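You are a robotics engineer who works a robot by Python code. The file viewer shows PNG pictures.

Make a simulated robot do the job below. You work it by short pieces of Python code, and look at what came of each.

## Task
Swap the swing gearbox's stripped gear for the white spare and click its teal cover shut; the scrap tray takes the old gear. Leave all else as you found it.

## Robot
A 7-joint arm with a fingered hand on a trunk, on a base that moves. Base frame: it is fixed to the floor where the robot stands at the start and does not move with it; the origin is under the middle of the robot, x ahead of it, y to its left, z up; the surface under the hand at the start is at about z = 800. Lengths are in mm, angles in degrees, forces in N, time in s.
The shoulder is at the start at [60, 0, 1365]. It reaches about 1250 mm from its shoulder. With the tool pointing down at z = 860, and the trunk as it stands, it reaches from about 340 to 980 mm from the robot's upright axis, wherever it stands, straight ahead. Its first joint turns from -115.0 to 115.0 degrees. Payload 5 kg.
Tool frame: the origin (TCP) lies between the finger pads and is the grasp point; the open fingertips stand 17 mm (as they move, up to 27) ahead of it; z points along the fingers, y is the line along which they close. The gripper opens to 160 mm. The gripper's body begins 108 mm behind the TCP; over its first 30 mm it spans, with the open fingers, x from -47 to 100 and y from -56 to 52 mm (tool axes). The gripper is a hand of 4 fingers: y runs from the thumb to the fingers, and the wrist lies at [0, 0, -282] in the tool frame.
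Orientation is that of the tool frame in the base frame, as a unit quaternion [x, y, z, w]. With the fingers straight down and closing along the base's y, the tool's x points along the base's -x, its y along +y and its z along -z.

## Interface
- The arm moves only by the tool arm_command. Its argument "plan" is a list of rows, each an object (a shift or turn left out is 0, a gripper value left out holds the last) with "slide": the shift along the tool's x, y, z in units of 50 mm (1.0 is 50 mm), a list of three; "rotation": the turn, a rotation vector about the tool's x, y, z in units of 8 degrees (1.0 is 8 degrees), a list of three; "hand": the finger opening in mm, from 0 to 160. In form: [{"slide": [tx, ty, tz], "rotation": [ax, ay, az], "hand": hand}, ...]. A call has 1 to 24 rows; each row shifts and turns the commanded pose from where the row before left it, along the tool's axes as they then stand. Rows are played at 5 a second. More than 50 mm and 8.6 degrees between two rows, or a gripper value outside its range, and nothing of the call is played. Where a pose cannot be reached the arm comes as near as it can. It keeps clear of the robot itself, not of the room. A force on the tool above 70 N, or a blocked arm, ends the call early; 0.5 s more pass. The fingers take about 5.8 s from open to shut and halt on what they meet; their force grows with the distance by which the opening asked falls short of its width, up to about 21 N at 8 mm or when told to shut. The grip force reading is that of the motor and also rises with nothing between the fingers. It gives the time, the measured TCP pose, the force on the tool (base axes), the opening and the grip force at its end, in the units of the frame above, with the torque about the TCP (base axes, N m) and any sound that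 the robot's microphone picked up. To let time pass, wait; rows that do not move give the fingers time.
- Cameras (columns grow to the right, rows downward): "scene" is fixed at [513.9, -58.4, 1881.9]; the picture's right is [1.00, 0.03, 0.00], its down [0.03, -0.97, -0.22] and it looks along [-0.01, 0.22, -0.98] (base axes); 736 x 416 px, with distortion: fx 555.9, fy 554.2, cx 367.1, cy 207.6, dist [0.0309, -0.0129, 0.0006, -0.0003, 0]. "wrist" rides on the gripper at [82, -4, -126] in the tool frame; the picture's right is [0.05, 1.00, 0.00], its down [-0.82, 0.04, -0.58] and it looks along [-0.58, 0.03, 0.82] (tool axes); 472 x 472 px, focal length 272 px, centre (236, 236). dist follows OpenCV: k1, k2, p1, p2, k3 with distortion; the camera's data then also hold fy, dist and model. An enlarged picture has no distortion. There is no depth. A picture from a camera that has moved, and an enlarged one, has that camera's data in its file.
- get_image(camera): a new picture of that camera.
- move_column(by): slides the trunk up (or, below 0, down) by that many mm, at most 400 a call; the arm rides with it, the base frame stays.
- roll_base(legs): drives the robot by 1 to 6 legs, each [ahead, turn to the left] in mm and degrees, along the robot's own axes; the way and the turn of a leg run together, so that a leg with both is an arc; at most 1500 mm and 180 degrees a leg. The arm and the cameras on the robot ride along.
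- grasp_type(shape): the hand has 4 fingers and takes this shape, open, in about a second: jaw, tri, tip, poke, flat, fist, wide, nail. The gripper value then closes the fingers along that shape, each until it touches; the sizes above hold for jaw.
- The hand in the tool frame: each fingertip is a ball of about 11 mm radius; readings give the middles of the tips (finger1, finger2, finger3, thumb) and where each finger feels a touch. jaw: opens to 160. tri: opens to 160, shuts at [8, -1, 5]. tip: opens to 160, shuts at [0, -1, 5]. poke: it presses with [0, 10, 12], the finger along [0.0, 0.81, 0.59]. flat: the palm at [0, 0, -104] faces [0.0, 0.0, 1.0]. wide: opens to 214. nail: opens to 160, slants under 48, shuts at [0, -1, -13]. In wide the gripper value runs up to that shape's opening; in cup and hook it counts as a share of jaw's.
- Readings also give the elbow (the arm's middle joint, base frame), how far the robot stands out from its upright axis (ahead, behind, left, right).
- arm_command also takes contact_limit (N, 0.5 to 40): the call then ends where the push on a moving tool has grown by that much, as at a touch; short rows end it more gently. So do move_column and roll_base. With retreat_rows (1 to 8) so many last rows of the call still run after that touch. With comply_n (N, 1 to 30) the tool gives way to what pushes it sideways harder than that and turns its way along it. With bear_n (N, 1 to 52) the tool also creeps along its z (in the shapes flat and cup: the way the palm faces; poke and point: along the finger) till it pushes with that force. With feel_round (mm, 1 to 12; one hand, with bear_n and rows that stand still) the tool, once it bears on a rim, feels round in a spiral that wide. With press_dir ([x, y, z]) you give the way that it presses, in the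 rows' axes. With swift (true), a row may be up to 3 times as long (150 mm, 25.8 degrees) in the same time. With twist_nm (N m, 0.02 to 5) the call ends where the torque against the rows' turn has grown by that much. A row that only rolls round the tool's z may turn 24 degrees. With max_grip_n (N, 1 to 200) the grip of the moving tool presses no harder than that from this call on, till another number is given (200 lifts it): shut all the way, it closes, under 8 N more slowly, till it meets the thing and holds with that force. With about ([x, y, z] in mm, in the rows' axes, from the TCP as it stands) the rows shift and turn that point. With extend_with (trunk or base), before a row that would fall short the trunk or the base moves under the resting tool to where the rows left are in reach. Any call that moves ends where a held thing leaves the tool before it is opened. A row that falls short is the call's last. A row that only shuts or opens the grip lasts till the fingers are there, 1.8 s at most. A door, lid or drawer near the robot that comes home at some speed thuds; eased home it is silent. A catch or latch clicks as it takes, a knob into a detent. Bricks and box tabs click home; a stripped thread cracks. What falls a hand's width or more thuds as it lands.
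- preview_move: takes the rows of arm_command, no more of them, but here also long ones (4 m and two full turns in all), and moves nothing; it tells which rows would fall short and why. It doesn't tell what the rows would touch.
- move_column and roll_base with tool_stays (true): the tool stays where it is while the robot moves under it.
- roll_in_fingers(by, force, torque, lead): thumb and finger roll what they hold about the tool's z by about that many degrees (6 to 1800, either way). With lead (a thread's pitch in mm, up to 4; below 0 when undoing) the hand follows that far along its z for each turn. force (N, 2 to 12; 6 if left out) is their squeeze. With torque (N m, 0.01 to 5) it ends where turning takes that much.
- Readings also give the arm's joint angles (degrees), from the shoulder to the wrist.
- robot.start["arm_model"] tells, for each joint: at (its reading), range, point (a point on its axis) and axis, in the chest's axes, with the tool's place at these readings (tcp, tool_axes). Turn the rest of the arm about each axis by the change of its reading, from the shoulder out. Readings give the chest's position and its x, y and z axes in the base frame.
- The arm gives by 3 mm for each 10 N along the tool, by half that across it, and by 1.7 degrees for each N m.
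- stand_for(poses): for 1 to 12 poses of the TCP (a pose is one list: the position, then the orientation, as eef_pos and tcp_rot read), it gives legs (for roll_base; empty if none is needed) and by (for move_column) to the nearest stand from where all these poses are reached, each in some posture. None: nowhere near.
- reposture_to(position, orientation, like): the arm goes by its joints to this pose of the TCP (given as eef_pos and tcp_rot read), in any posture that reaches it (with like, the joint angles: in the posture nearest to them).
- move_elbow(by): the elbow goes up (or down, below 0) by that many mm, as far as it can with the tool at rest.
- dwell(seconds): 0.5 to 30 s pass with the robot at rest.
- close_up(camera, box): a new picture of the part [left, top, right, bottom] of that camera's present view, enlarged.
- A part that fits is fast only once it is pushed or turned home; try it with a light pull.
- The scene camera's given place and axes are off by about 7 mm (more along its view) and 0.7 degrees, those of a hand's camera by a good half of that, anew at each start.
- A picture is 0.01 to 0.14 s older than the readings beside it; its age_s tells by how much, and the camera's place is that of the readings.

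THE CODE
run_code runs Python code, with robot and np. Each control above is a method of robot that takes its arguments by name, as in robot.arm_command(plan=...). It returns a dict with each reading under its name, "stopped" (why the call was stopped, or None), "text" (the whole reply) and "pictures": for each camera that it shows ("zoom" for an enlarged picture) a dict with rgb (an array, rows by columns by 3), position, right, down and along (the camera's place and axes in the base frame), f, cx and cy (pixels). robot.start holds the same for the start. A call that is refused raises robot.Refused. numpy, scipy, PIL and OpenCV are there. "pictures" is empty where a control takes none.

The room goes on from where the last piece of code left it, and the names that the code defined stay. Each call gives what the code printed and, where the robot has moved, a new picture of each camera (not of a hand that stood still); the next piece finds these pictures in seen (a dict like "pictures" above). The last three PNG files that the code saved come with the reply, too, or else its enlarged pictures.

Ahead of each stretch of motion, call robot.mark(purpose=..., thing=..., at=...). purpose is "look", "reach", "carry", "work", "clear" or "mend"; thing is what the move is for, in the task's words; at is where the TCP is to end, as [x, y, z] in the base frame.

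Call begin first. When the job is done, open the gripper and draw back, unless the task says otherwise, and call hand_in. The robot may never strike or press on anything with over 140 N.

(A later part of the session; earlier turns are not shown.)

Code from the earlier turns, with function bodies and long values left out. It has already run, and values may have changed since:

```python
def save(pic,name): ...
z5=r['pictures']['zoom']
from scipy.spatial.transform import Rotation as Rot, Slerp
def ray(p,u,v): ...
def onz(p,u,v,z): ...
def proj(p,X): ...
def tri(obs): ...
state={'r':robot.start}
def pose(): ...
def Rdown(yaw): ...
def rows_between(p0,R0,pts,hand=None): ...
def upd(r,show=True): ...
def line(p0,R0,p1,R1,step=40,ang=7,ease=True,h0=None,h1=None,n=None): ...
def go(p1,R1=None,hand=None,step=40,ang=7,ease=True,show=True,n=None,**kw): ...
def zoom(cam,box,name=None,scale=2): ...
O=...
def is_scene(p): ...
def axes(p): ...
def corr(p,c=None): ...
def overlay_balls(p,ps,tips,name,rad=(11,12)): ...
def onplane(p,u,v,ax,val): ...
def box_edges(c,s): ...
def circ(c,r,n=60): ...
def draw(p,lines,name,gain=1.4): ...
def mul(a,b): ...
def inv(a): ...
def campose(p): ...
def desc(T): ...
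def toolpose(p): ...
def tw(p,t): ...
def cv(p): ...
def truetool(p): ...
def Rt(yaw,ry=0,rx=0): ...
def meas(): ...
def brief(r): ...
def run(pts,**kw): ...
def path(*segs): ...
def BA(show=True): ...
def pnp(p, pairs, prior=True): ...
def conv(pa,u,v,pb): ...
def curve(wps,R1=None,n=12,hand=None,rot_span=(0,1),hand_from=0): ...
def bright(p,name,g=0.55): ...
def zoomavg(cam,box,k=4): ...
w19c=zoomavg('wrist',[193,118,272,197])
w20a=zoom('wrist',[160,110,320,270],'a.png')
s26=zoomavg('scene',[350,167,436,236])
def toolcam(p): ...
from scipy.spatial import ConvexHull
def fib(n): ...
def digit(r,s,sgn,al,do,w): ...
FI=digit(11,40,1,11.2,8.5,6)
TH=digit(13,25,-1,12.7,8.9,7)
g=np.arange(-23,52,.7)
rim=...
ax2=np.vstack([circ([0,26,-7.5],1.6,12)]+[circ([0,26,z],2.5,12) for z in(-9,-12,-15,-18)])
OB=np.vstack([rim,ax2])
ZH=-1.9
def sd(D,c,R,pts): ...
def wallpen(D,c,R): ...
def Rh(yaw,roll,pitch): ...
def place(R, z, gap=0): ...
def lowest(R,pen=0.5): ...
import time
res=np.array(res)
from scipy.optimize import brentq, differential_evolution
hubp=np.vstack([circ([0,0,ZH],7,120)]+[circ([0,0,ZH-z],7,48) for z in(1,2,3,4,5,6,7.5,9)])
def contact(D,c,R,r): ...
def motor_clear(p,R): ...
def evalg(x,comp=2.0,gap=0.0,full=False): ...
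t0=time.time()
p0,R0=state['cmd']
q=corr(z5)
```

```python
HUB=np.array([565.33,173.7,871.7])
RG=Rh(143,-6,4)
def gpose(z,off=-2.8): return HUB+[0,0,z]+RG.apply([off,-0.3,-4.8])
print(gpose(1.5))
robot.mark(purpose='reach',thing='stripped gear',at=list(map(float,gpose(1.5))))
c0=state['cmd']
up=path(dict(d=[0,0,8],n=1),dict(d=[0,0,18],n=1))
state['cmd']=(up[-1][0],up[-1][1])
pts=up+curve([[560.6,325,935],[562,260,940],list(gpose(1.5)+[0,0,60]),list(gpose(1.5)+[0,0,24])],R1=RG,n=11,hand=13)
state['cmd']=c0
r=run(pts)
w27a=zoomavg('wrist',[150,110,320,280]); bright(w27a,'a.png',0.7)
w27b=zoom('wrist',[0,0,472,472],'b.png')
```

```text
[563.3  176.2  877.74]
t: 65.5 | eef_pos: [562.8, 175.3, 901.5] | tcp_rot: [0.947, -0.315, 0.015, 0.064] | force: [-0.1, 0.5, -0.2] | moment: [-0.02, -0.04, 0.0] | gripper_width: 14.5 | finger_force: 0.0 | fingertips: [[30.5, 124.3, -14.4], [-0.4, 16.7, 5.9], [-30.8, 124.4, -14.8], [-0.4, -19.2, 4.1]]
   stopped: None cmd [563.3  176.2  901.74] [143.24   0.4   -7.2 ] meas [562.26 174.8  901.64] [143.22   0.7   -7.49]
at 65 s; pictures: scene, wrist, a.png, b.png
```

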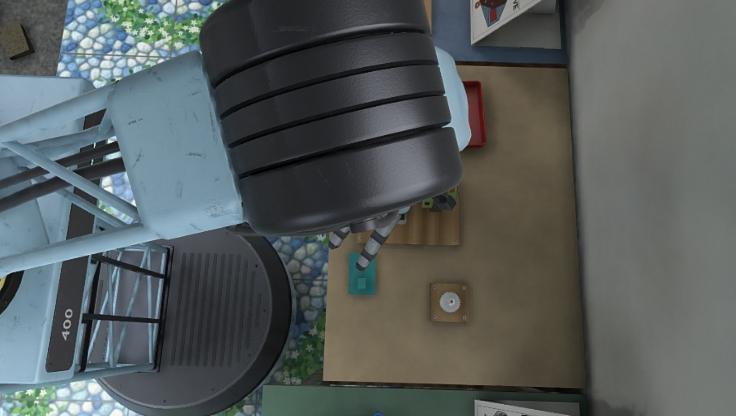

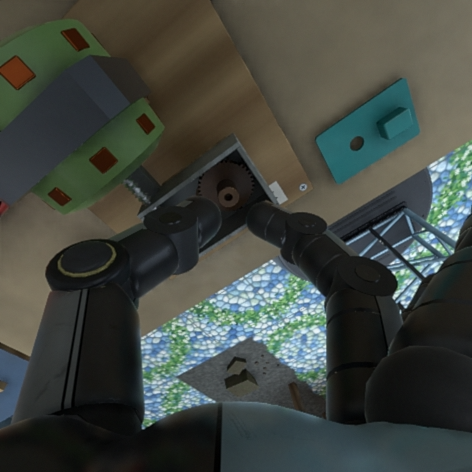

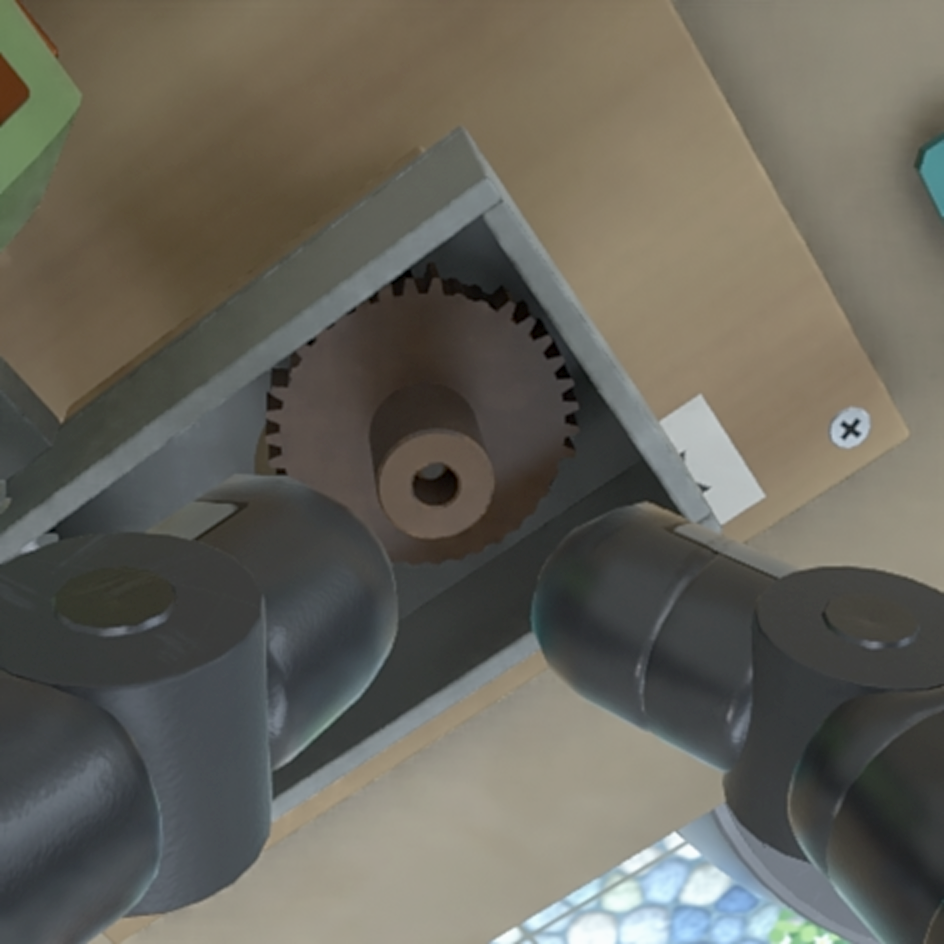

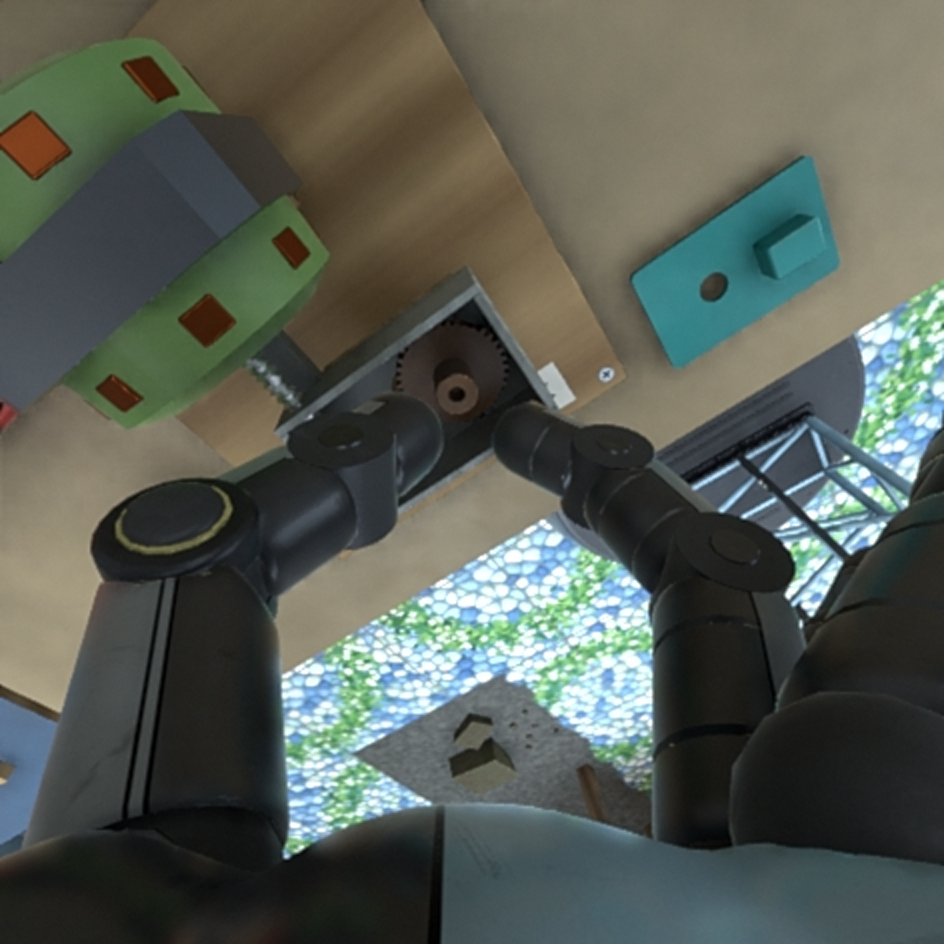

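```python
O['hub']+=[(w27a,436,484),(w20a,456,323),(s26,729,496)]
O['rim_i3']+=[(w27a,482,216),(w20a,208,73),(s26,875,638)]
O['rim_i4']+=[(w20a,727,102),(s26,580,628)]
O['pin2']+=[(w20a,439,678)]
O['box_b3']+=[(w27a,461,125)]
O['b_s4']+=[(w27a,850.5,428)]
O['mot_sq']+=[(w27b,207,320)];O['mot_sq2']+=[(w27b,34,145)]
O['ax1']=[(w19c,520,383),(s26,728,502),(w20a,456,307),(w27a,433,467)]
P=BA()
T=truetool(w27a); print(desc(T))
```

```text
cost 35.100355459185764 292 {'s': array([-1.3 , -3.18,  0.39, -0.06,  0.71, -0.07]), 'w': array([ 0.63,  0.12, -2.72, -0.16, -0.02,  0.12])} [0.45 0.41 0.74 0.12 0.14 0.17]
[[ 554.4  -116.5  1145.3     0.21   -0.23    0.71   -0.     -0.01   -0.08]
 [ 560.8    62.   1083.1    -0.43   -0.16    0.14   -0.01    0.02    0.02]
 [ 564.2    56.   1061.3     0.04   -0.61   -1.06    0.02    0.      0.04]
 [ 568.8    87.5  1019.3    -0.2     0.47   -0.19    0.04    0.01   -0.  ]
 [ 569.1   116.   1044.9     0.02    0.06    0.86   -0.03   -0.01    0.04]
 [ 570.5   117.5  1017.1     1.11    0.76   -0.11   -0.03    0.04    0.02]
 [ 571.8    87.4  1036.5    -0.02    0.15   -0.81   -0.03   -0.03   -0.01]
 [ 631.5   145.3  1031.8    -0.13   -0.3    -0.75    0.04    0.     -0.02]]
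sp_s1 [652.5   33.91 810.46] [0.68 0.71 1.11] maxres 0.3
sp_s2 [708.44  34.01 810.44] [0.78 0.8  1.11] maxres 0.3
sp_s3 [708.65 -21.83 810.46] [0.88 0.82 1.12] maxres 0.6
sp_s4 [652.75 -21.91 810.47] [0.78 0.73 1.12] maxres 0.3
sp_top [680.71   6.26 832.77] [0.77 0.76 1.19] maxres 0.2
sp_disc [681.54   6.66 814.44] [0.79 0.77 1.28] maxres 0.8
cv1 [539.35 227.92 874.78] [0.47 0.57 0.61] maxres 1.6
cv2 [591.37 227.99 874.67] [0.47 0.58 0.61] maxres 0.9
cv3 [591.54 148.27 874.65] [0.41 0.52 0.62] maxres 1.6
cv4 [539.69 148.15 874.86] [0.41 0.5  0.58] maxres 1.2
pin [565.5  199.45 893.13] [0.42 0.58 0.67] maxres 1.2
blk [565.38 169.02 887.06] [0.4  0.55 0.69] maxres 2.5
b_s1 [508.32 277.41 811.85] [0.63 0.82 0.81] maxres 1.3
b_s3 [692.35 123.99 811.87] [0.67 0.71 0.81] maxres 0.9
b_s4 [508.44 123.57 811.87] [0.53 0.57 0.81] maxres 1.1
mot_sq [629.07 204.6  899.24] [0.5  0.7  0.91] maxres 0.6
mot_sq2 [672.15 204.63 899.15] [0.57 0.76 0.97] maxres 0.7
box_b4 [539.68 148.07 845.41] [0.43 0.53 0.67] maxres 1.6
box_b3 [591.23 148.12 845.28] [0.43 0.53 0.66] maxres 1.3
pin2 [565.5  198.53 893.62] [0.42 0.84 1.1 ] maxres 0.5
hub [565.37 172.9  870.45] [0.41 0.53 0.71] maxres 1.1
rim_i3 [588.28 150.85 872.13] [0.41 0.52 0.7 ] maxres 0.8
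rim_i4 [542.62 150.76 872.14] [0.41 0.52 0.71] maxres 1.1
dk [565.33 199.57 864.76] [0.44 0.73 1.06] maxres 0.5
ax1 [565.41 172.87 865.92] [0.41 0.54 0.8 ] maxres 1.1
(array([562.42, 174.03, 902.19]), array([143.2 ,   0.67,  -7.5 ]))
at 65 s; pictures: none, as the robot has not moved
```

```python
HUB=np.array([565.37,172.9,872.1])
state['cmd']=(T[0].copy(),RG)
robot.mark(purpose='reach',thing='stripped gear',at=list(map(float,gpose(1.0))))
r=run(path(dict(p=gpose(17),n=2),dict(p=gpose(8),n=3),dict(p=gpose(0),n=9)),contact_limit=4)
w28a=zoomavg('wrist',[150,110,320,280]); bright(w28a,'a.png',0.7)
```

```text
t: 69.1 | eef_pos: [562.7, 177.8, 878.7] | tcp_rot: [0.947, -0.315, 0.016, 0.064] | force: [-0.7, 0.6, 2.5] | moment: [-0.05, 0.0, 0.04] | gripper_width: 10.8 | finger_force: 0.0 | fingertips: [[30.5, 124.3, -14.4], [0.5, 16.4, 7.8], [-30.8, 124.4, -14.8], [-0.2, -18.4, 3.9]] | touch: [-, [-2.8, 19.2, 8.8], -, [9.1, -29.4, 2.4]] | stopped in row 14: the force on the tool changed by as much as was asked; the commanded pose now lies on the row's line, as far along as the tool got
   stopped: stopped in row 14: the force on the tool changed by as much as was asked; the commanded pose now lies on the row's line, as far along as the tool got cmd [563.29 177.77 878.49] [143.23   0.57  -7.56] meas [563.29 177.77 878.49] [143.23   0.57  -7.56]
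at 69 s; pictures: scene, wrist, a.png
```

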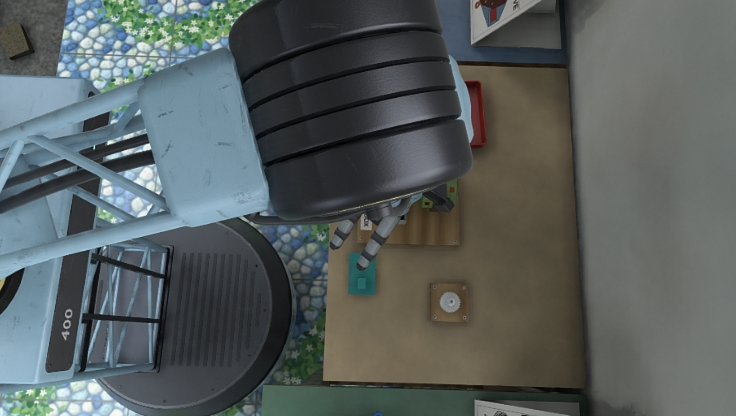

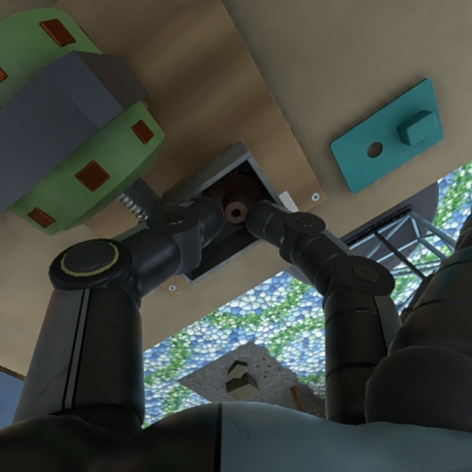

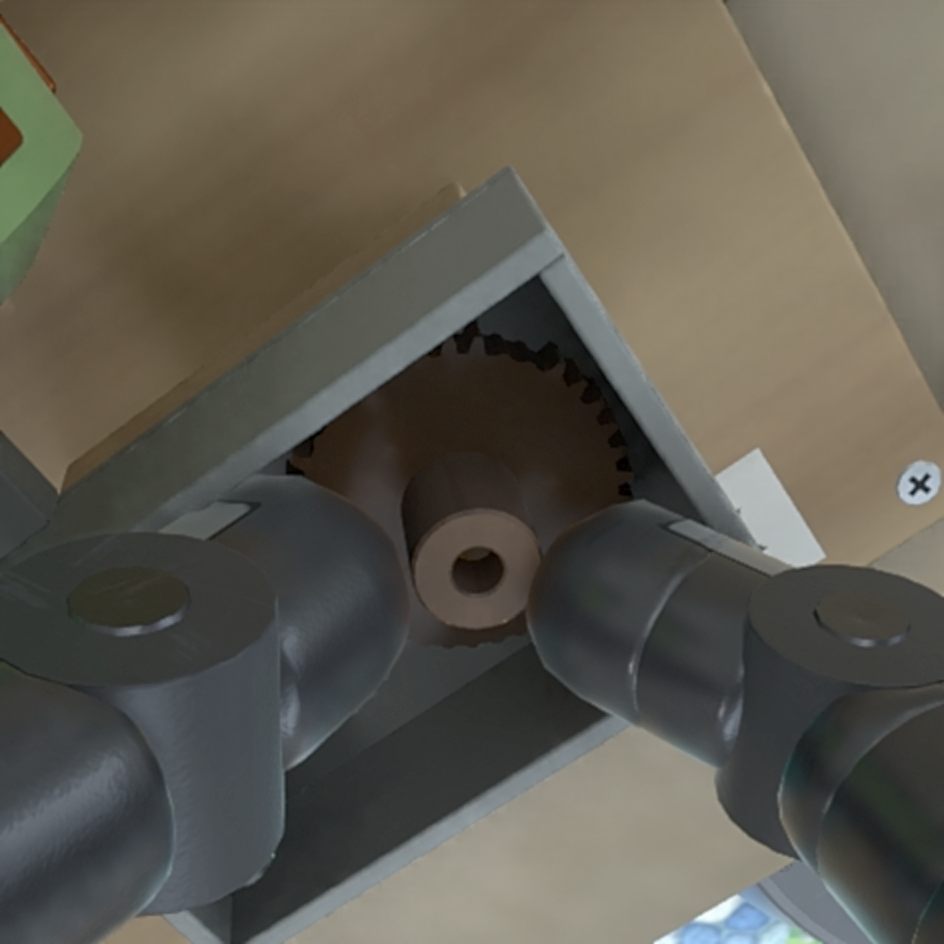

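```python
q=pnp(w28a,[(P['rim_i3'],539,275),(P['box_b3'],510,165),(P['hub'],478,570),(P['b_s4'],919,483)])
T=truetool(w28a); print(desc(T),'hub in tool',T[1].inv().apply(P['hub']-T[0]), 'target',gpose(1.5))
for t in ([0,16.3,6.6],[0,-18.4,3.9],[-2.8,19.2,8.8],[9.1,-29.4,2.4]): print(T[0]+T[1].apply(t)-HUB)
```

```text
pnp [ 1.39 -0.48 -0.1  -0.03  0.02 -0.02] [ 0.59 -1.09 -1.99  0.31  2.08 -0.01 -0.42  1.07]
(array([563.39, 176.33, 878.31]), array([143.25,   0.61,  -7.56])) hub in tool [3.07 0.66 8.22] target [563.34 175.4  878.14]
[-11.8  -10.38   1.49]
[ 8.98 17.51  0.29]
[-15.8  -11.3   -0.56]
[22.87 21.03  1.19]
at 69 s; pictures: none, as the robot has not moved
```

```python
state['cmd']=(T[0].copy(),T[1])
r=run(path(dict(d=[0.1,-0.5,-0.3],hand=0,n=1),dict(hand=0,n=2)),max_grip_n=5)
w29a=zoomavg('wrist',[150,110,320,280],1); bright(w29a,'a.png',0.7)
robot.mark(purpose='work',thing='stripped gear',at=[563.5,176,888])
r=run(path(dict(d=[0,0,10],n=6)))
w30a=zoomavg('wrist',[150,110,320,280],1); bright(w30a,'b.png',0.7)
```

```text
t: 70.6 | eef_pos: [562.8, 177.5, 876.6] | tcp_rot: [0.946, -0.316, 0.016, 0.064] | force: [-1.1, 0.1, 1.5] | mean force: [-1.26, 0.88, 1.74] | moment: [-0.04, 0.03, 0.0] | gripper_width: 8.0 | finger_force: 4.9 | fingertips: [[30.9, 105.3, -1.3], [-0.4, 15.1, 6.2], [-29.8, 106.7, -2.3], [-0.9, -16.6, 3.8]] | touch: [-, [1.0, 8.9, 7.5], -, [3.8, -5.3, 6.1]]
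   stopped: None cmd [563.49 175.83 878.01] [143.25   0.61  -7.56] meas [563.13 176.56 876.57] [143.17   0.63  -7.5 ]
t: 72.3 | eef_pos: [563.1, 176.7, 888.4] | tcp_rot: [0.946, -0.316, 0.016, 0.064] | force: [0.5, -0.2, 0.3] | moment: [-0.01, -0.02, 0.01] | gripper_width: 8.0 | finger_force: 3.0 | fingertips: [[30.2, 109.2, -4.0], [-0.1, 16.3, 6.2], [-29.9, 110.8, -3.6], [-0.9, -16.6, 3.8]] | touch: [-, [3.5, 7.7, 9.0], -, [3.1, -6.1, 6.9]]
   stopped: None cmd [563.49 175.83 888.01] [143.25   0.61  -7.56] meas [562.87 176.16 887.68] [143.17   0.61  -7.54]
at 72 s; pictures: scene, wrist, a.png, b.png
```

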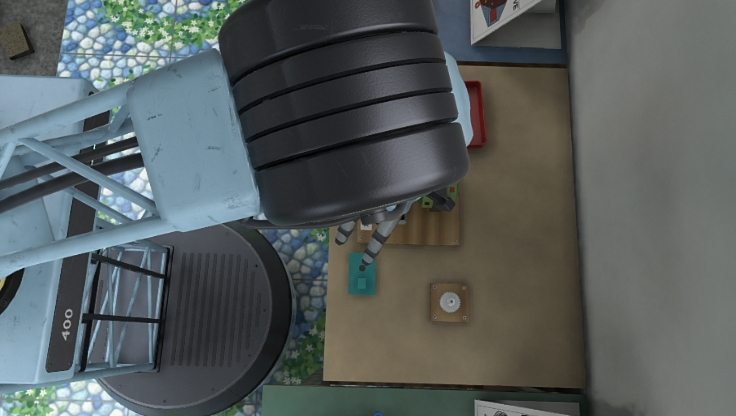

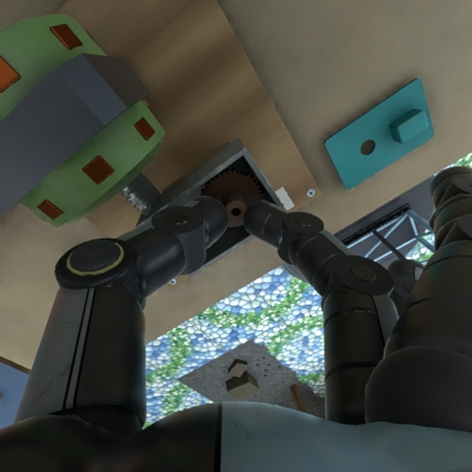

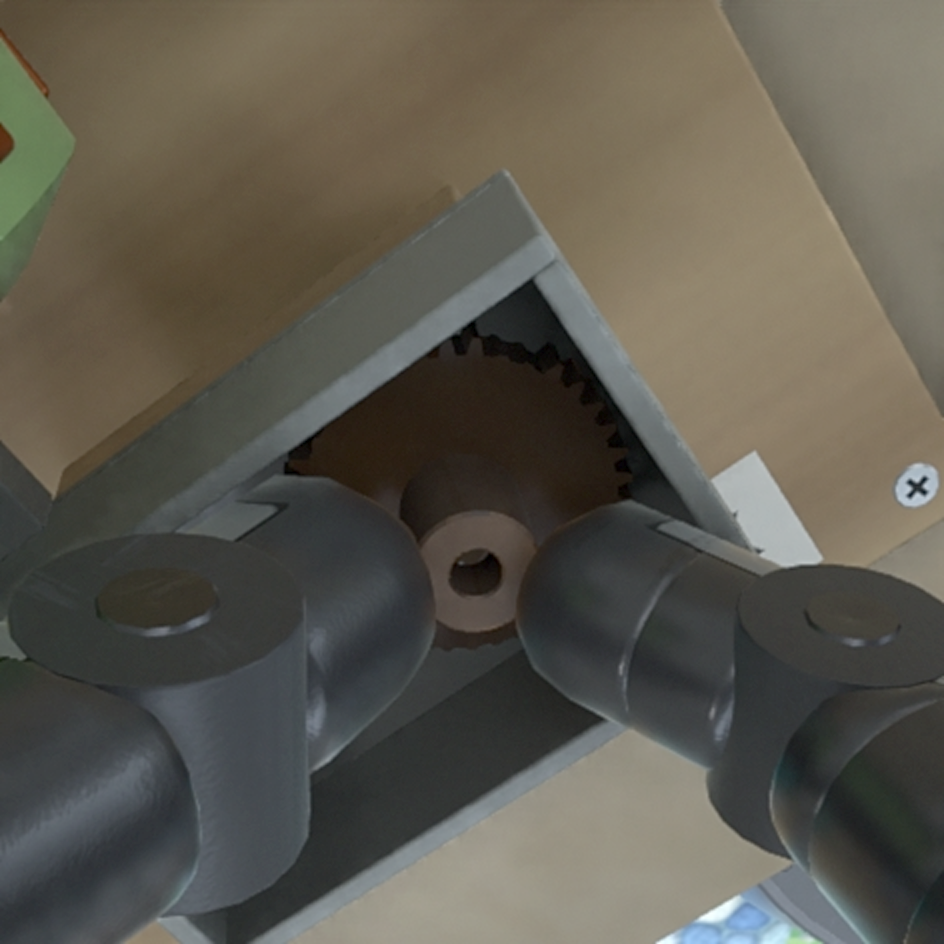

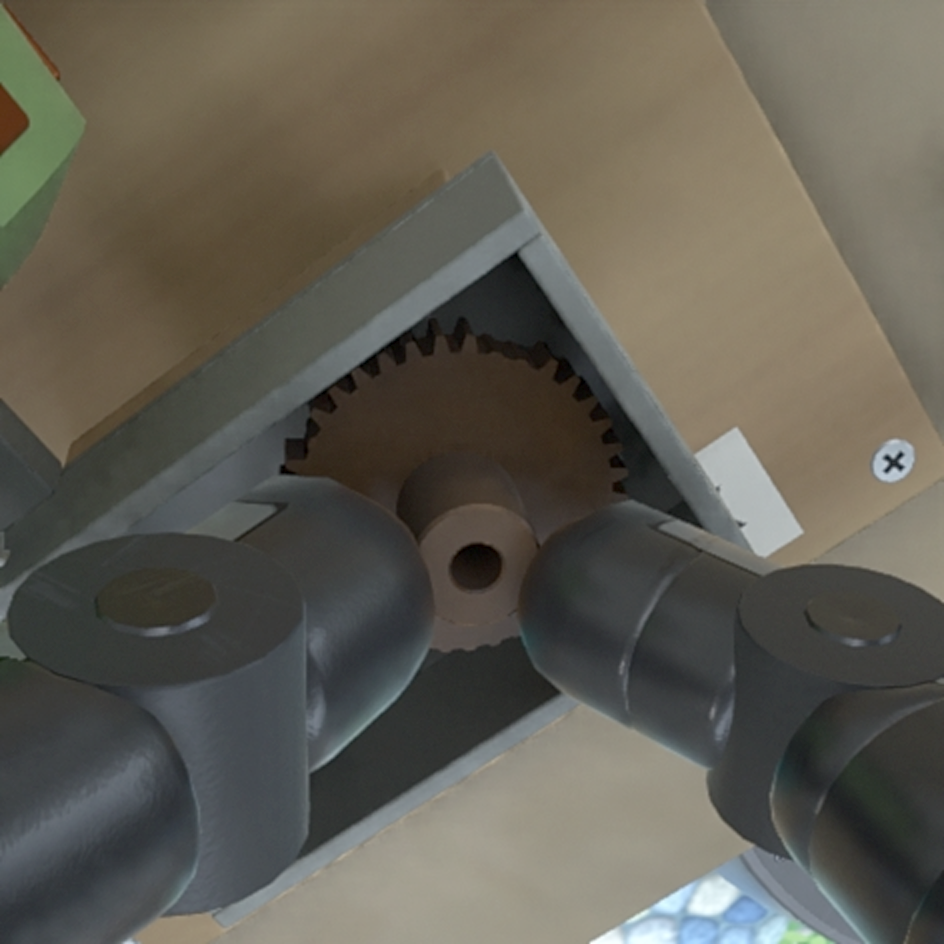

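```python
robot.mark(purpose='carry',thing='stripped gear',at=[563.5,176,914])
r=run(path(dict(d=[0,0,10],n=3),dict(d=[0,0,16],n=3)),max_grip_n=3.5)
w31a=zoomavg('wrist',[150,110,320,280],1); bright(w31a,'a.png',0.7)
```

```text
t: 73.8 | eef_pos: [562.4, 176.6, 912.8] | tcp_rot: [0.946, -0.316, 0.016, 0.064] | force: [-0.7, -0.7, 0.2] | moment: [-0.02, 0.01, -0.01] | gripper_width: 2.9 | finger_force: 0.0 | fingertips: [[30.2, 119.8, -11.5], [0.7, 11.3, 5.7], [-29.9, 120.1, -11.3], [0.7, -13.9, 3.9]] | stopped in row 6: the held thing left the tool; the commanded pose is now the measured one
   stopped: stopped in row 6: the held thing left the tool; the commanded pose is now the measured one cmd [562.71 176.37 912.41] [143.18   0.54  -7.53] meas [562.71 176.37 912.41] [143.18   0.54  -7.53]
at 74 s; pictures: scene, wrist, a.png
```

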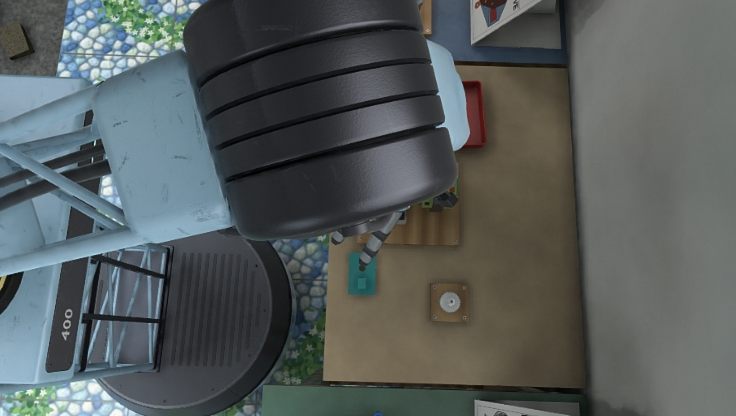

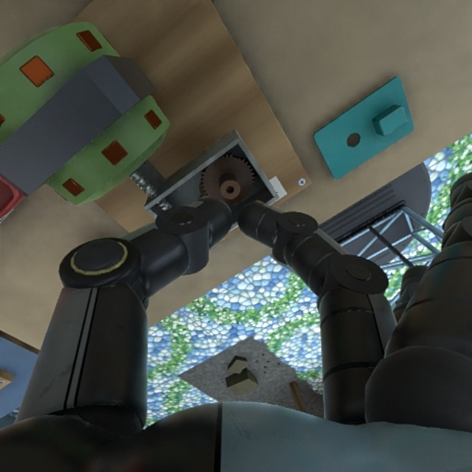

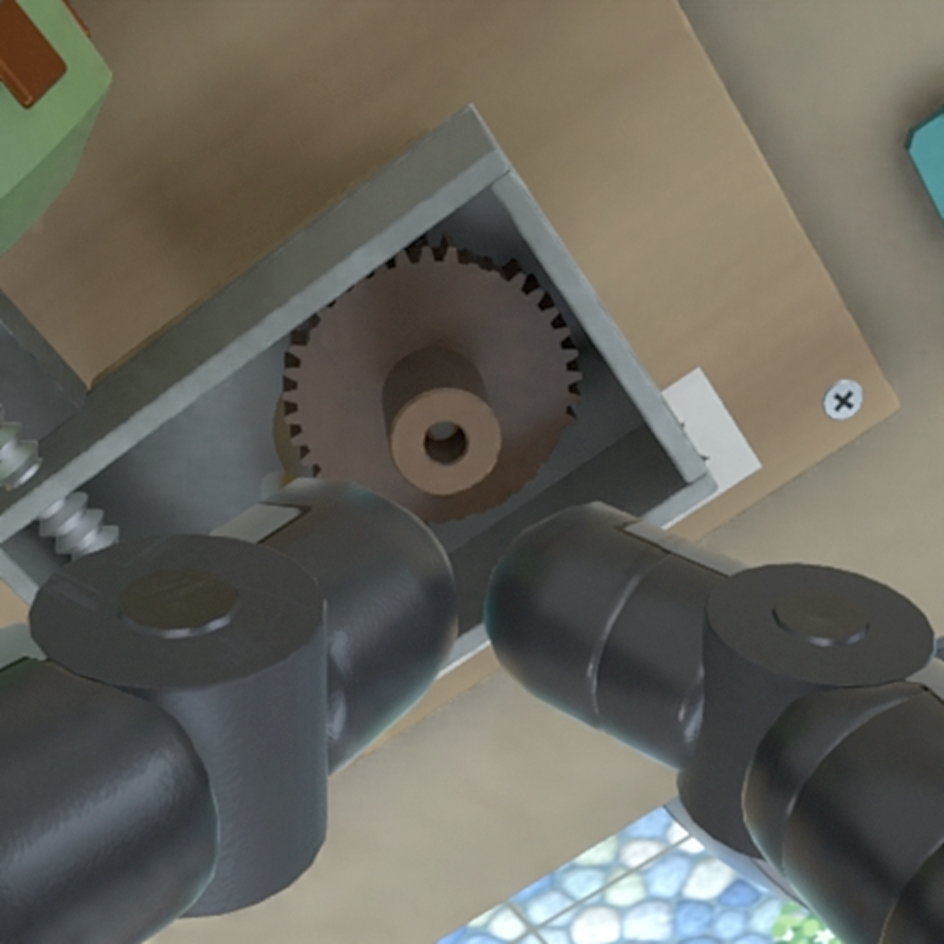

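```python
ZH=-1.7
hubp=np.vstack([circ([0,0,ZH],7,120)]+[circ([0,0,ZH-z],7,48) for z in(1,2,3,4,5,6,7.5,9)])
def ev2(x,off,zf):
    o=evalg([x[0],x[1],x[2],off,x[3]],comp=2.5,gap=-2.2,full=True)
    if len(o)==1: return 99
    return -min(o[1])+3*max(0,o[4][:,2].max()-zf)+max(0,5-o[3])+0.01*abs(x[2])+0.01*abs(x[1])
for off,zf in ((0,-1),(-1,-1),(-2,-1),(-1,-2.5)):
    s=differential_evolution(ev2,[(134,152),(-12,4),(-10,35),(-5,2)],args=(off,zf),popsize=8,maxiter=25,seed=2,polish=False)
    x=s.x; print(off,zf,x,*[np.ravel(v) for v in evalg([x[0],x[1],x[2],off,x[3]],comp=2.5,gap=-2.2,full=True)][:5])
print(*[np.ravel(v) for v in evalg([143,-6.3,4,-3,1.6],comp=2.5,gap=-.7,full=True)][:5])
```

```text
0 -1 [138.26  -7.77  26.73  -2.21] [4.8 9.6] [-1.64 -1.64] [15.7 15.4 17.7 17.4] [12.7] [-10.1 -12.   -1.   11.4  13.5  -3.6]
-1 -1 [139.16  -7.88  18.41  -1.86] [ 4.4 12. ] [-1.36 -1.32] [15.7 15.4 17.8 17.5] [10.3] [-10.7 -11.5  -1.   10.6  14.2  -3.6]
-2 -1 [140.51  -8.14   8.01  -1.94] [10.1  8.7] [-1.18 -1.11] [15.6 15.3 17.7 17.3] [6.8] [-11.3 -10.9  -1.    9.5  14.9  -3.6]
-1 -2.5 [138.99  -6.7   12.4   -3.12] [11.  13.3] [-1.99 -1.97] [15.7 15.4 17.7 17.4] [7.9] [-10.9 -11.4  -2.5  10.7  14.2  -4.3]
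[29.4 14.4] [-0.58  0.59] [16.2 14.3 18.8 16.9] [9.7] [-12.1 -11.2   2.2   8.9  16.9   0.4]
at 74 s; pictures: none, as the robot has not moved
```

```python
q=pnp(w31a,[(P['rim_i3'],490,187),(P['box_b3'],470,102),(P['hub'],445,442),(P['b_s4'],843,400),(P['rim_i4'],689,484)])
T=truetool(w31a); print(desc(T))
state['cmd']=(T[0].copy(),T[1])
RG=Rh(139,-7.5,14)
def gpose(z,off=-0.8): return HUB+[0,0,z]+RG.apply([off,0.1,-4.8])
robot.mark(purpose='mend',thing='stripped gear',at=list(map(float,gpose(-2))))
r=run(path(dict(p=gpose(16),R=RG,n=5,hand=11,ease=True)))
w32a=zoomavg('wrist',[150,110,320,280],2); bright(w32a,'a.png',0.7); print(gpose(16))
```

```text
pnp [ 0.12  0.36 -0.81 -0.05 -0.    0.01] [ 0.38 -2.17 -0.68  0.55 -0.28  1.04 -0.02  0.69  0.61  0.48]
(array([563.01, 176.13, 912.98]), array([143.25,   0.55,  -7.48]))
t: 75.2 | eef_pos: [564.5, 173.8, 893.2] | tcp_rot: [0.931, -0.34, 0.088, 0.104] | force: [0.5, -0.6, -0.6] | moment: [0.01, 0.0, -0.04] | gripper_width: 10.0 | finger_force: 0.0 | fingertips: [[29.7, 125.9, -15.7], [0.1, 15.7, 7.6], [-30.5, 124.9, -14.9], [0.5, -18.0, 3.7]]
   stopped: None cmd [564.22 174.54 892.54] [139.18  -5.71 -14.81] meas [563.97 173.59 892.52] [139.17  -5.4  -14.71]
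[564.22 174.54 892.54]
at 75 s; pictures: scene, wrist, a.png
```

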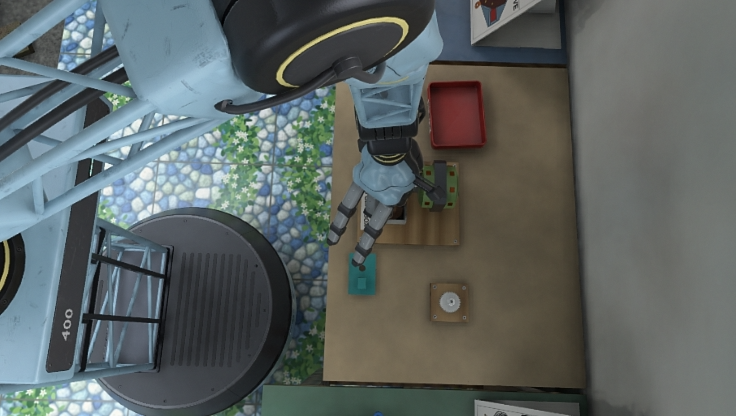

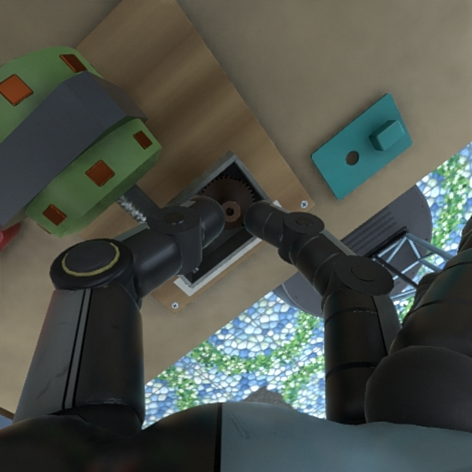

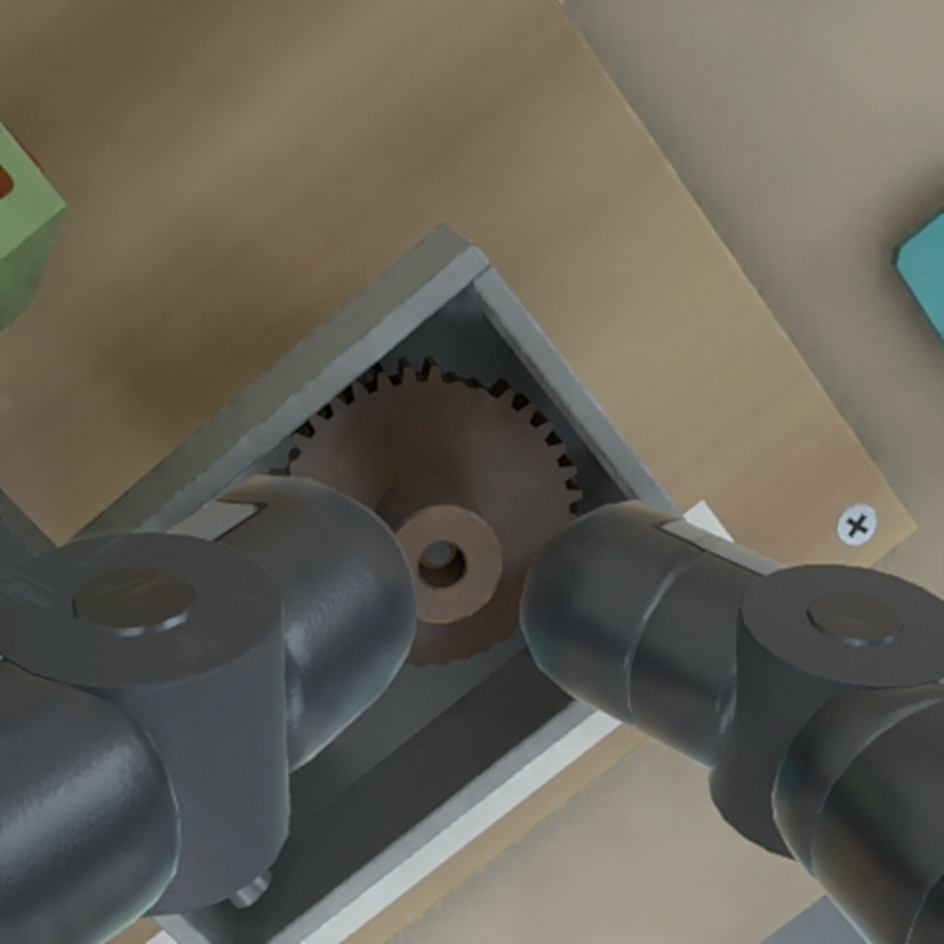

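```python
q=pnp(w32a,[(P['rim_i3'],471,283),(P['box_b3'],444,223),(P['hub'],442,564),(P['b_s4'],856.5,525)])
T=truetool(w32a); print(desc(T))
state['cmd']=(T[0].copy(),RG)
r=run(path(dict(p=gpose(8),n=3),dict(p=gpose(-4.5),n=10)),contact_limit=12)
w33a=zoomavg('wrist',[150,110,320,280],2); bright(w33a,'a.png',0.7); print(gpose(-2))
```

```text
pnp [-0.37 -0.44 -1.03  0.04 -0.02 -0.04] [ 0.16 -0.71 -1.25 -0.87  0.64  1.54  0.3  -0.18]
(array([564.46, 173.23, 892.52]), array([139.18,  -5.51, -14.68]))
t: 78.5 | eef_pos: [562.8, 176.5, 878.5] | tcp_rot: [0.931, -0.337, 0.09, 0.104] | force: [-3.2, -1.6, 4.0] | moment: [0.01, 0.02, 0.09] | gripper_width: 10.5 | finger_force: 0.1 | fingertips: [[29.7, 125.9, -15.7], [-0.8, 16.0, 5.7], [-30.5, 124.9, -14.9], [0.5, -18.0, 3.7]] | touch: [-, [-4.6, 19.1, 8.5], -, [7.3, -24.8, 5.2]] | stopped in row 13: the force on the tool changed by as much as was asked; the commanded pose now lies on the row's line, as far along as the tool got
   stopped: stopped in row 13: the force on the tool changed by as much as was asked; the commanded pose now lies on the row's line, as far along as the tool got cmd [562.4  176.33 878.13] [139.41  -5.63 -14.82] meas [562.4  176.33 878.13] [139.41  -5.63 -14.82]
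[564.22 174.54 874.54]
at 78 s; pictures: scene, wrist, a.png
```

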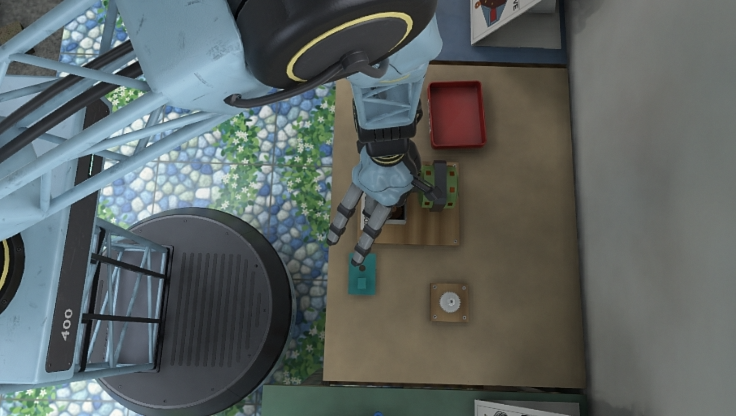

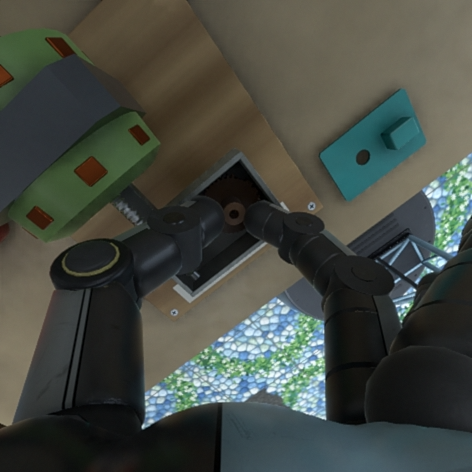

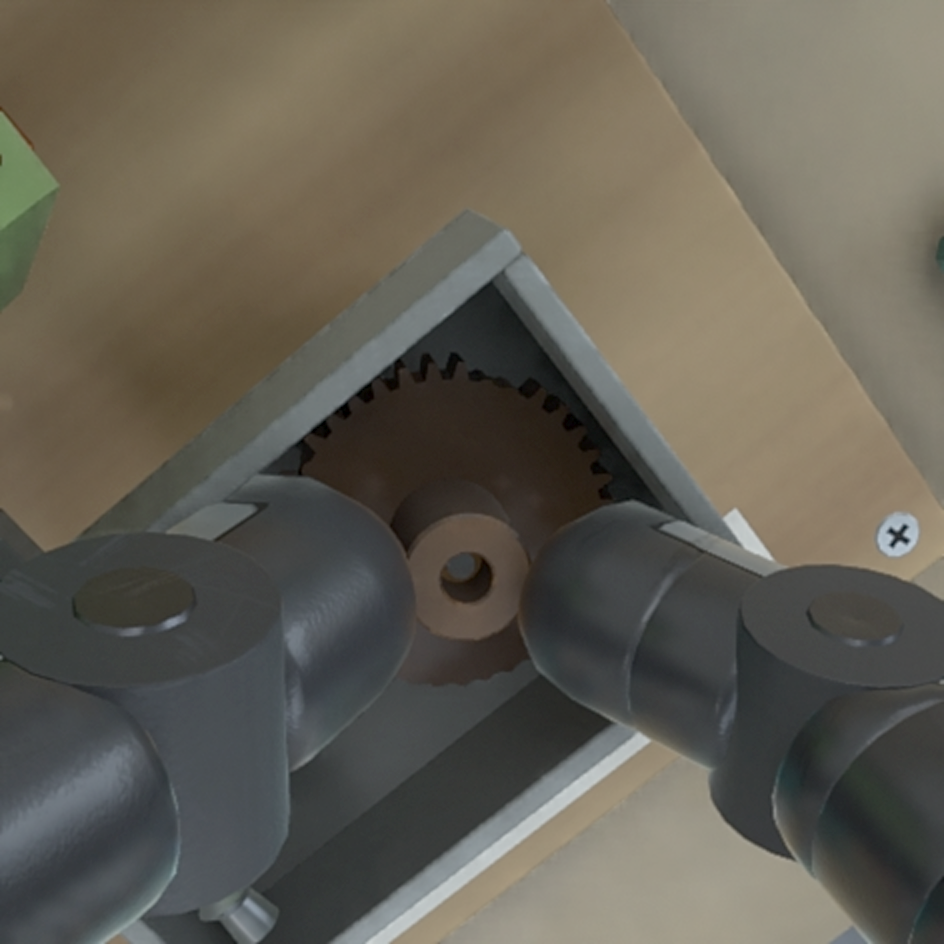

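```python
q=pnp(w33a,[(P['rim_i3'],492,281),(P['box_b3'],468,208),(P['hub'],467,577),(P['b_s4'],898,535)])
T=truetool(w33a); print(desc(T),'hub in tool',T[1].inv().apply(P['hub']-T[0]), 'target',gpose(0))
for t in ([0,16,6],[0,-18,3.7],[-4.6,19.1,8.5],[7.3,-24.8,5.2]): print(T[0]+T[1].apply(t)-HUB)
for D,t,r_ in ((FI,[0,16,6],11),(TH,[0,-18,3.7],13)):
    c=T[0]+T[1].apply(t)-HUB
    for nm,pts in (('+x',rim[rim[:,0]==23]),('-x',rim[rim[:,0]==-23]),('-y',rim[rim[:,1]==-22.5]+[0,.4,0]),('ax2',ax2),('hub',hubp)):
        d,n,pt=sd(D,c,T[1],pts)
        if d<4: print(r_,nm,round(d,2),n,pt)
```

```text
pnp [ 0.63 -0.95 -1.77 -0.04 -0.14  0.03] [ 6.44 -6.99 -3.6   3.   -2.1   4.13 -1.85  0.43]
(array([563.1 , 175.23, 879.12]), array([139.26,  -5.68, -14.72])) hub in tool [ 1.08 -0.85  9.16] target [564.22 174.54 876.54]
[-12.07 -11.17   3.33]
[ 9.78 14.89  1.12]
[-17.3  -11.31   0.23]
[19.85 15.13  0.53]
11 -x -0.11 [-0.87  0.07 -0.5 ] [-23.  -14.6  -0. ]
11 -y -0.36 [-0.14 -0.92 -0.37] [-12.5 -22.1   0. ]
11 hub -0.27 [ 0.71  0.55 -0.44] [-5.05 -4.85 -1.7 ]
13 +x 0.15 [ 0.98 -0.07 -0.17] [23.  16.2  0. ]
13 ax2 2.87 [-0.54  0.6  -0.59] [ 1.35 25.13 -7.5 ]
13 hub -1.76 [-0.53 -0.82 -0.21] [ 3.76  5.9  -1.7 ]
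at 78 s; pictures: none, as the robot has not moved
```

```python
def boxlines():
    a,b=P['rim_i3'],P['rim_i4']; z=(a[2]+b[2])/2; cx=(a[0]+b[0])/2; y0=(a[1]+b[1])/2
    inner=[[cx-22.85,y0,z],[cx+22.85,y0,z],[cx+22.85,y0+74.2,z],[cx-22.85,y0+74.2,z],[cx-22.85,y0,z]]
    outer=[[cx-25.9,y0-2.7,z],[cx+25.9,y0-2.7,z],[cx+25.9,y0+77.1,z],[cx-25.9,y0+77.1,z],[cx-25.9,y0-2.7,z]]
    return [inner,outer,circ(P['hub'],7),[P['box_b3'],P['box_b3']+[0,80,0]],circ(P['b_s4'],3.5)]
q=pnp(w33a,[(P['rim_i3'],499,272),(P['box_b3'],468,208),(P['hub'],467,577),(P['b_s4'],898,535)])
draw(w33a,boxlines(),'a.png',1.8)
T=truetool(w33a); print(desc(T),'hub in tool',T[1].inv().apply(P['hub']-T[0]), 'target',gpose(0))
def report(T,tf=[0,16,6],tt=[0,-18,3.7]):
  for D,t,r_ in ((FI,tf,11),(TH,tt,13)):
    c=T[0]+T[1].apply(t)-HUB; print('centre',c)
    for nm,pts in (('+x',rim[rim[:,0]==23]),('-x',rim[rim[:,0]==-23]),('-y',rim[rim[:,1]==-22.5]+[0,.4,0]),('ax2',ax2),('hub',hubp)):
        d,n,pt=sd(D,c,T[1],pts)
        if d<4: print('   ',r_,nm,round(d,2),n,pt)
report(T)
```

```text
pnp [ 0.15 -0.56 -1.12  0.03 -0.04 -0.02] [ 2.04 -1.72 -1.74 -0.16 -0.27  1.94 -0.36 -0.19]
(array([562.85, 175.59, 878.57]), array([139.35,  -5.7 , -14.81])) hub in tool [ 1.61 -0.68  8.74] target [564.22 174.54 876.54]
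centre [-12.3  -10.84   2.8 ]
    11 -x -0.55 [-0.85 -0.11 -0.52] [-23.  -14.6  -0. ]
    11 -y -0.17 [-0.14 -0.92 -0.37] [-13.2 -22.1   0. ]
    11 hub -0.55 [ 0.63  0.66 -0.41] [-5.3  -4.58 -1.7 ]
centre [ 9.52 15.25  0.55]
    13 +x 0.3 [ 0.98 -0.07 -0.17] [23.  16.9  0. ]
    13 ax2 2.17 [-0.5   0.71 -0.49] [ 1.35 25.13 -7.5 ]
    13 hub -1.73 [-0.52 -0.82 -0.21] [ 3.76  5.9  -1.7 ]
at 78 s; pictures: a.png
```

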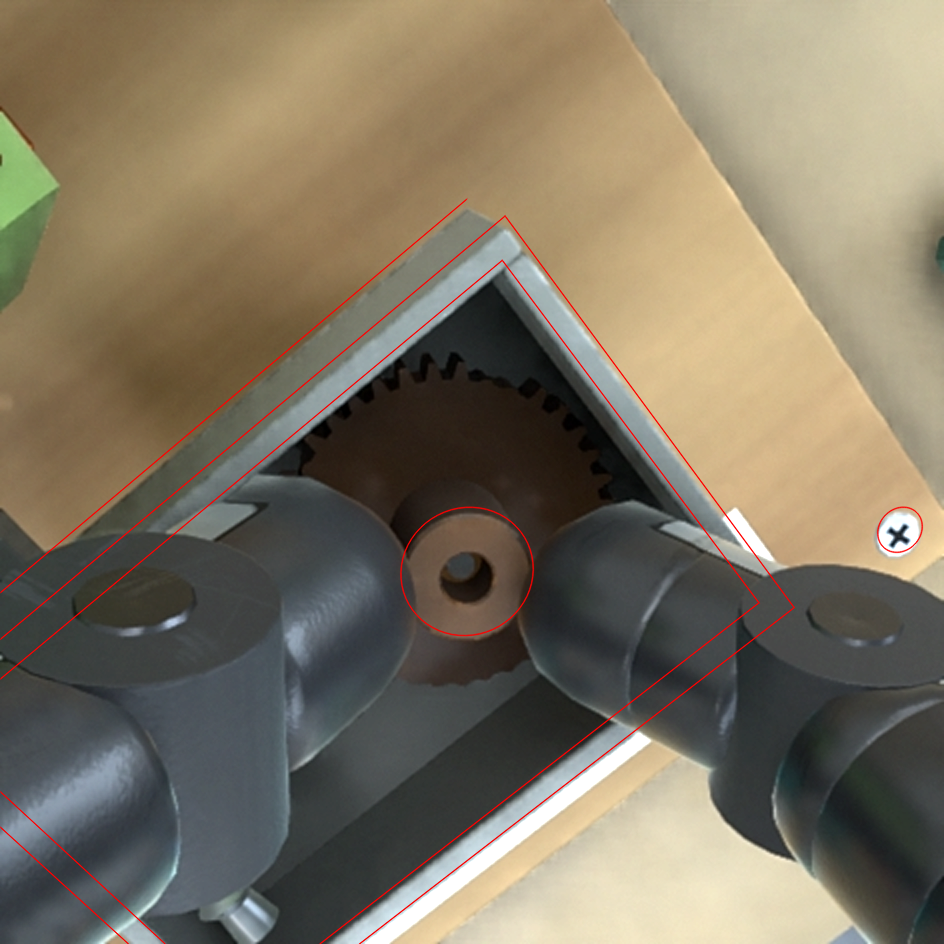

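```python
g=np.arange(-23,52,.7)
rim=np.vstack([np.c_[np.full_like(g,22.7),g,0*g],np.c_[np.full_like(g,-23.4),g,0*g],np.c_[g[g<23],np.full((g<23).sum(),-22.3),0*g[g<23]]])
OB=np.vstack([rim,ax2])
def report(T,tf=[0,16,6],tt=[0,-18,3.7]):
  for D,t,r_ in ((FI,tf,11),(TH,tt,13)):
    c=T[0]+T[1].apply(t)-HUB; print('centre',c)
    for nm,pts in (('+x',rim[rim[:,0]==22.7]),('-x',rim[rim[:,0]==-23.4]),('-y',rim[rim[:,1]==-22.3]),('ax2',ax2),('hub',hubp)):
        d,n,pt=sd(D,c,T[1],pts)
        if d<4: print('   ',r_,nm,round(d,2),n,pt)
report(truetool(w28a),[0,16.3,6.2],[0,-18.4,3.9])
def ev3(x,comp):
    o=evalg(x,comp=comp+.05,gap=-comp,full=True)
    if len(o)==1: return 99
    cs=o[4]; wf=max(0,cs[0][2]-ZH)/(11-comp); wt=max(0,cs[1][2]-ZH)/(13-comp)
    df=max(0,ZH-cs[0][2]); dt=max(0,ZH-cs[1][2]); li=(dt-df)/12
    m=max(abs(wf-li),abs(wt+li))+0.5*(wf+wt)+abs(x[3])/15
    return m+max(0,-min(o[1]))+0.2*max(0,5-o[3])
for comp in (2.2,3.2,4.0):
    s=differential_evolution(ev3,[(134,152),(-16,4),(-10,40),(-3,1),(-5,3)],args=(comp,),popsize=8,maxiter=30,seed=2,polish=False)
    x=s.x; print(comp,x,round(s.fun,2),*[np.ravel(v) for v in evalg(x,comp=comp+.05,gap=-comp,full=True)][:5])
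for x in ([139.3,-7.5,14,-1.3,-0.5],[139.3,-7.5,14,-1.3,-1.5]): print(*[np.ravel(v) for v in evalg(x,comp=3.25,gap=-3.2,full=True)][:5])
```

```text
centre [-11.8  -10.32   1.89]
    11 -x 0.14 [-0.92  0.08 -0.38] [-23.4 -13.9  -0. ]
    11 -y -0.08 [ 0.08 -0.92 -0.38] [-13.2 -22.3  -0. ]
    11 hub -1.56 [ 0.72  0.61 -0.33] [-5.3  -4.58 -1.7 ]
centre [ 8.98 17.51  0.29]
    13 +x 0.27 [ 0.96  0.   -0.29] [22.7 19.7  0. ]
    13 ax2 0.21 [-0.62  0.62 -0.48] [ 2.1  24.65 -9.  ]
    13 hub -0.1 [-0.42 -0.9  -0.15] [ 2.79  6.42 -1.7 ]
2.2 [141.15  -9.67  13.94  -2.68   0.03] 0.59 [21.5  6.8] [-0.02  0.04] [15.1 15.  17.7 17.6] [10.] [-11.3 -10.3   1.    8.8  15.4  -2.5]
3.2 [141.22  -9.05   8.42  -2.52  -0.98] 0.38 [10.4  6.5] [0.04 0.05] [14.3 14.3 16.6 16.6] [7.4] [-10.8  -9.7  -0.1   8.3  14.5  -2.9]
4.0 [140.19  -7.06  11.23  -1.91  -1.19] 0.24 [9.  7.8] [0.   0.27] [13.7 13.7 15.8 15.8] [9.1] [-10.1  -9.5  -0.9   8.5  13.5  -2.4]
[16.  7.] [-0.31 -0.72] [14.4 14.4 16.7 16.7] [9.4] [-10.2 -10.3   0.1   9.7  13.6  -1.9]
[1.4 9.1] [-0.72 -0.92] [14.6 14.6 16.7 16.6] [9.] [-10.3 -10.5  -0.9   9.7  13.6  -2.9]
at 78 s; pictures: none, as the robot has not moved
```

```python
T=truetool(w33a)
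RG=Rh(140,-7.7,12)
def defl(F,R):
    f=R.inv().apply(F); return R.apply(f*[.15,.15,.3])
state['cmd']=(T[0]-defl(np.array([-2.5,-1,3.5]),T[1]),T[1])
tgt=gpose(-1,-2.0)-defl(np.array([0,0,17.]),RG)
robot.mark(purpose='mend',thing='stripped gear',at=list(map(float,gpose(-1,-2))))
r=run(path(dict(p=tgt,R=RG,n=3,hand=0),dict(hand=0,n=3)),max_grip_n=9)
w34a=zoomavg('wrist',[150,110,320,280],1); bright(w34a,'a.png',0.7); print(gpose(-1,-2))
```

```text
t: 80.0 | eef_pos: [564.3, 176.8, 875.4] | tcp_rot: [0.933, -0.336, 0.076, 0.099] | force: [-1.7, 1.1, 17.0] | mean force: [-2.5, 1.43, 16.88] | moment: [0.08, -0.02, 0.02] | gripper_width: 12.0 | finger_force: 8.5 | fingertips: [[29.6, 95.7, 4.0], [0.3, 15.1, 7.3], [-29.7, 95.7, 3.7], [-0.2, -15.1, 3.4]] | touch: [-, [-1.0, 12.1, 5.9], -, [-0.7, -13.5, 10.6]]
   stopped: None cmd [563.6  174.58 870.41] [140.3   -4.3  -13.57] meas [564.6  176.25 875.62] [139.88  -4.37 -13.67]
[563.41 175.16 875.35]
at 80 s; pictures: scene, wrist, a.png
```

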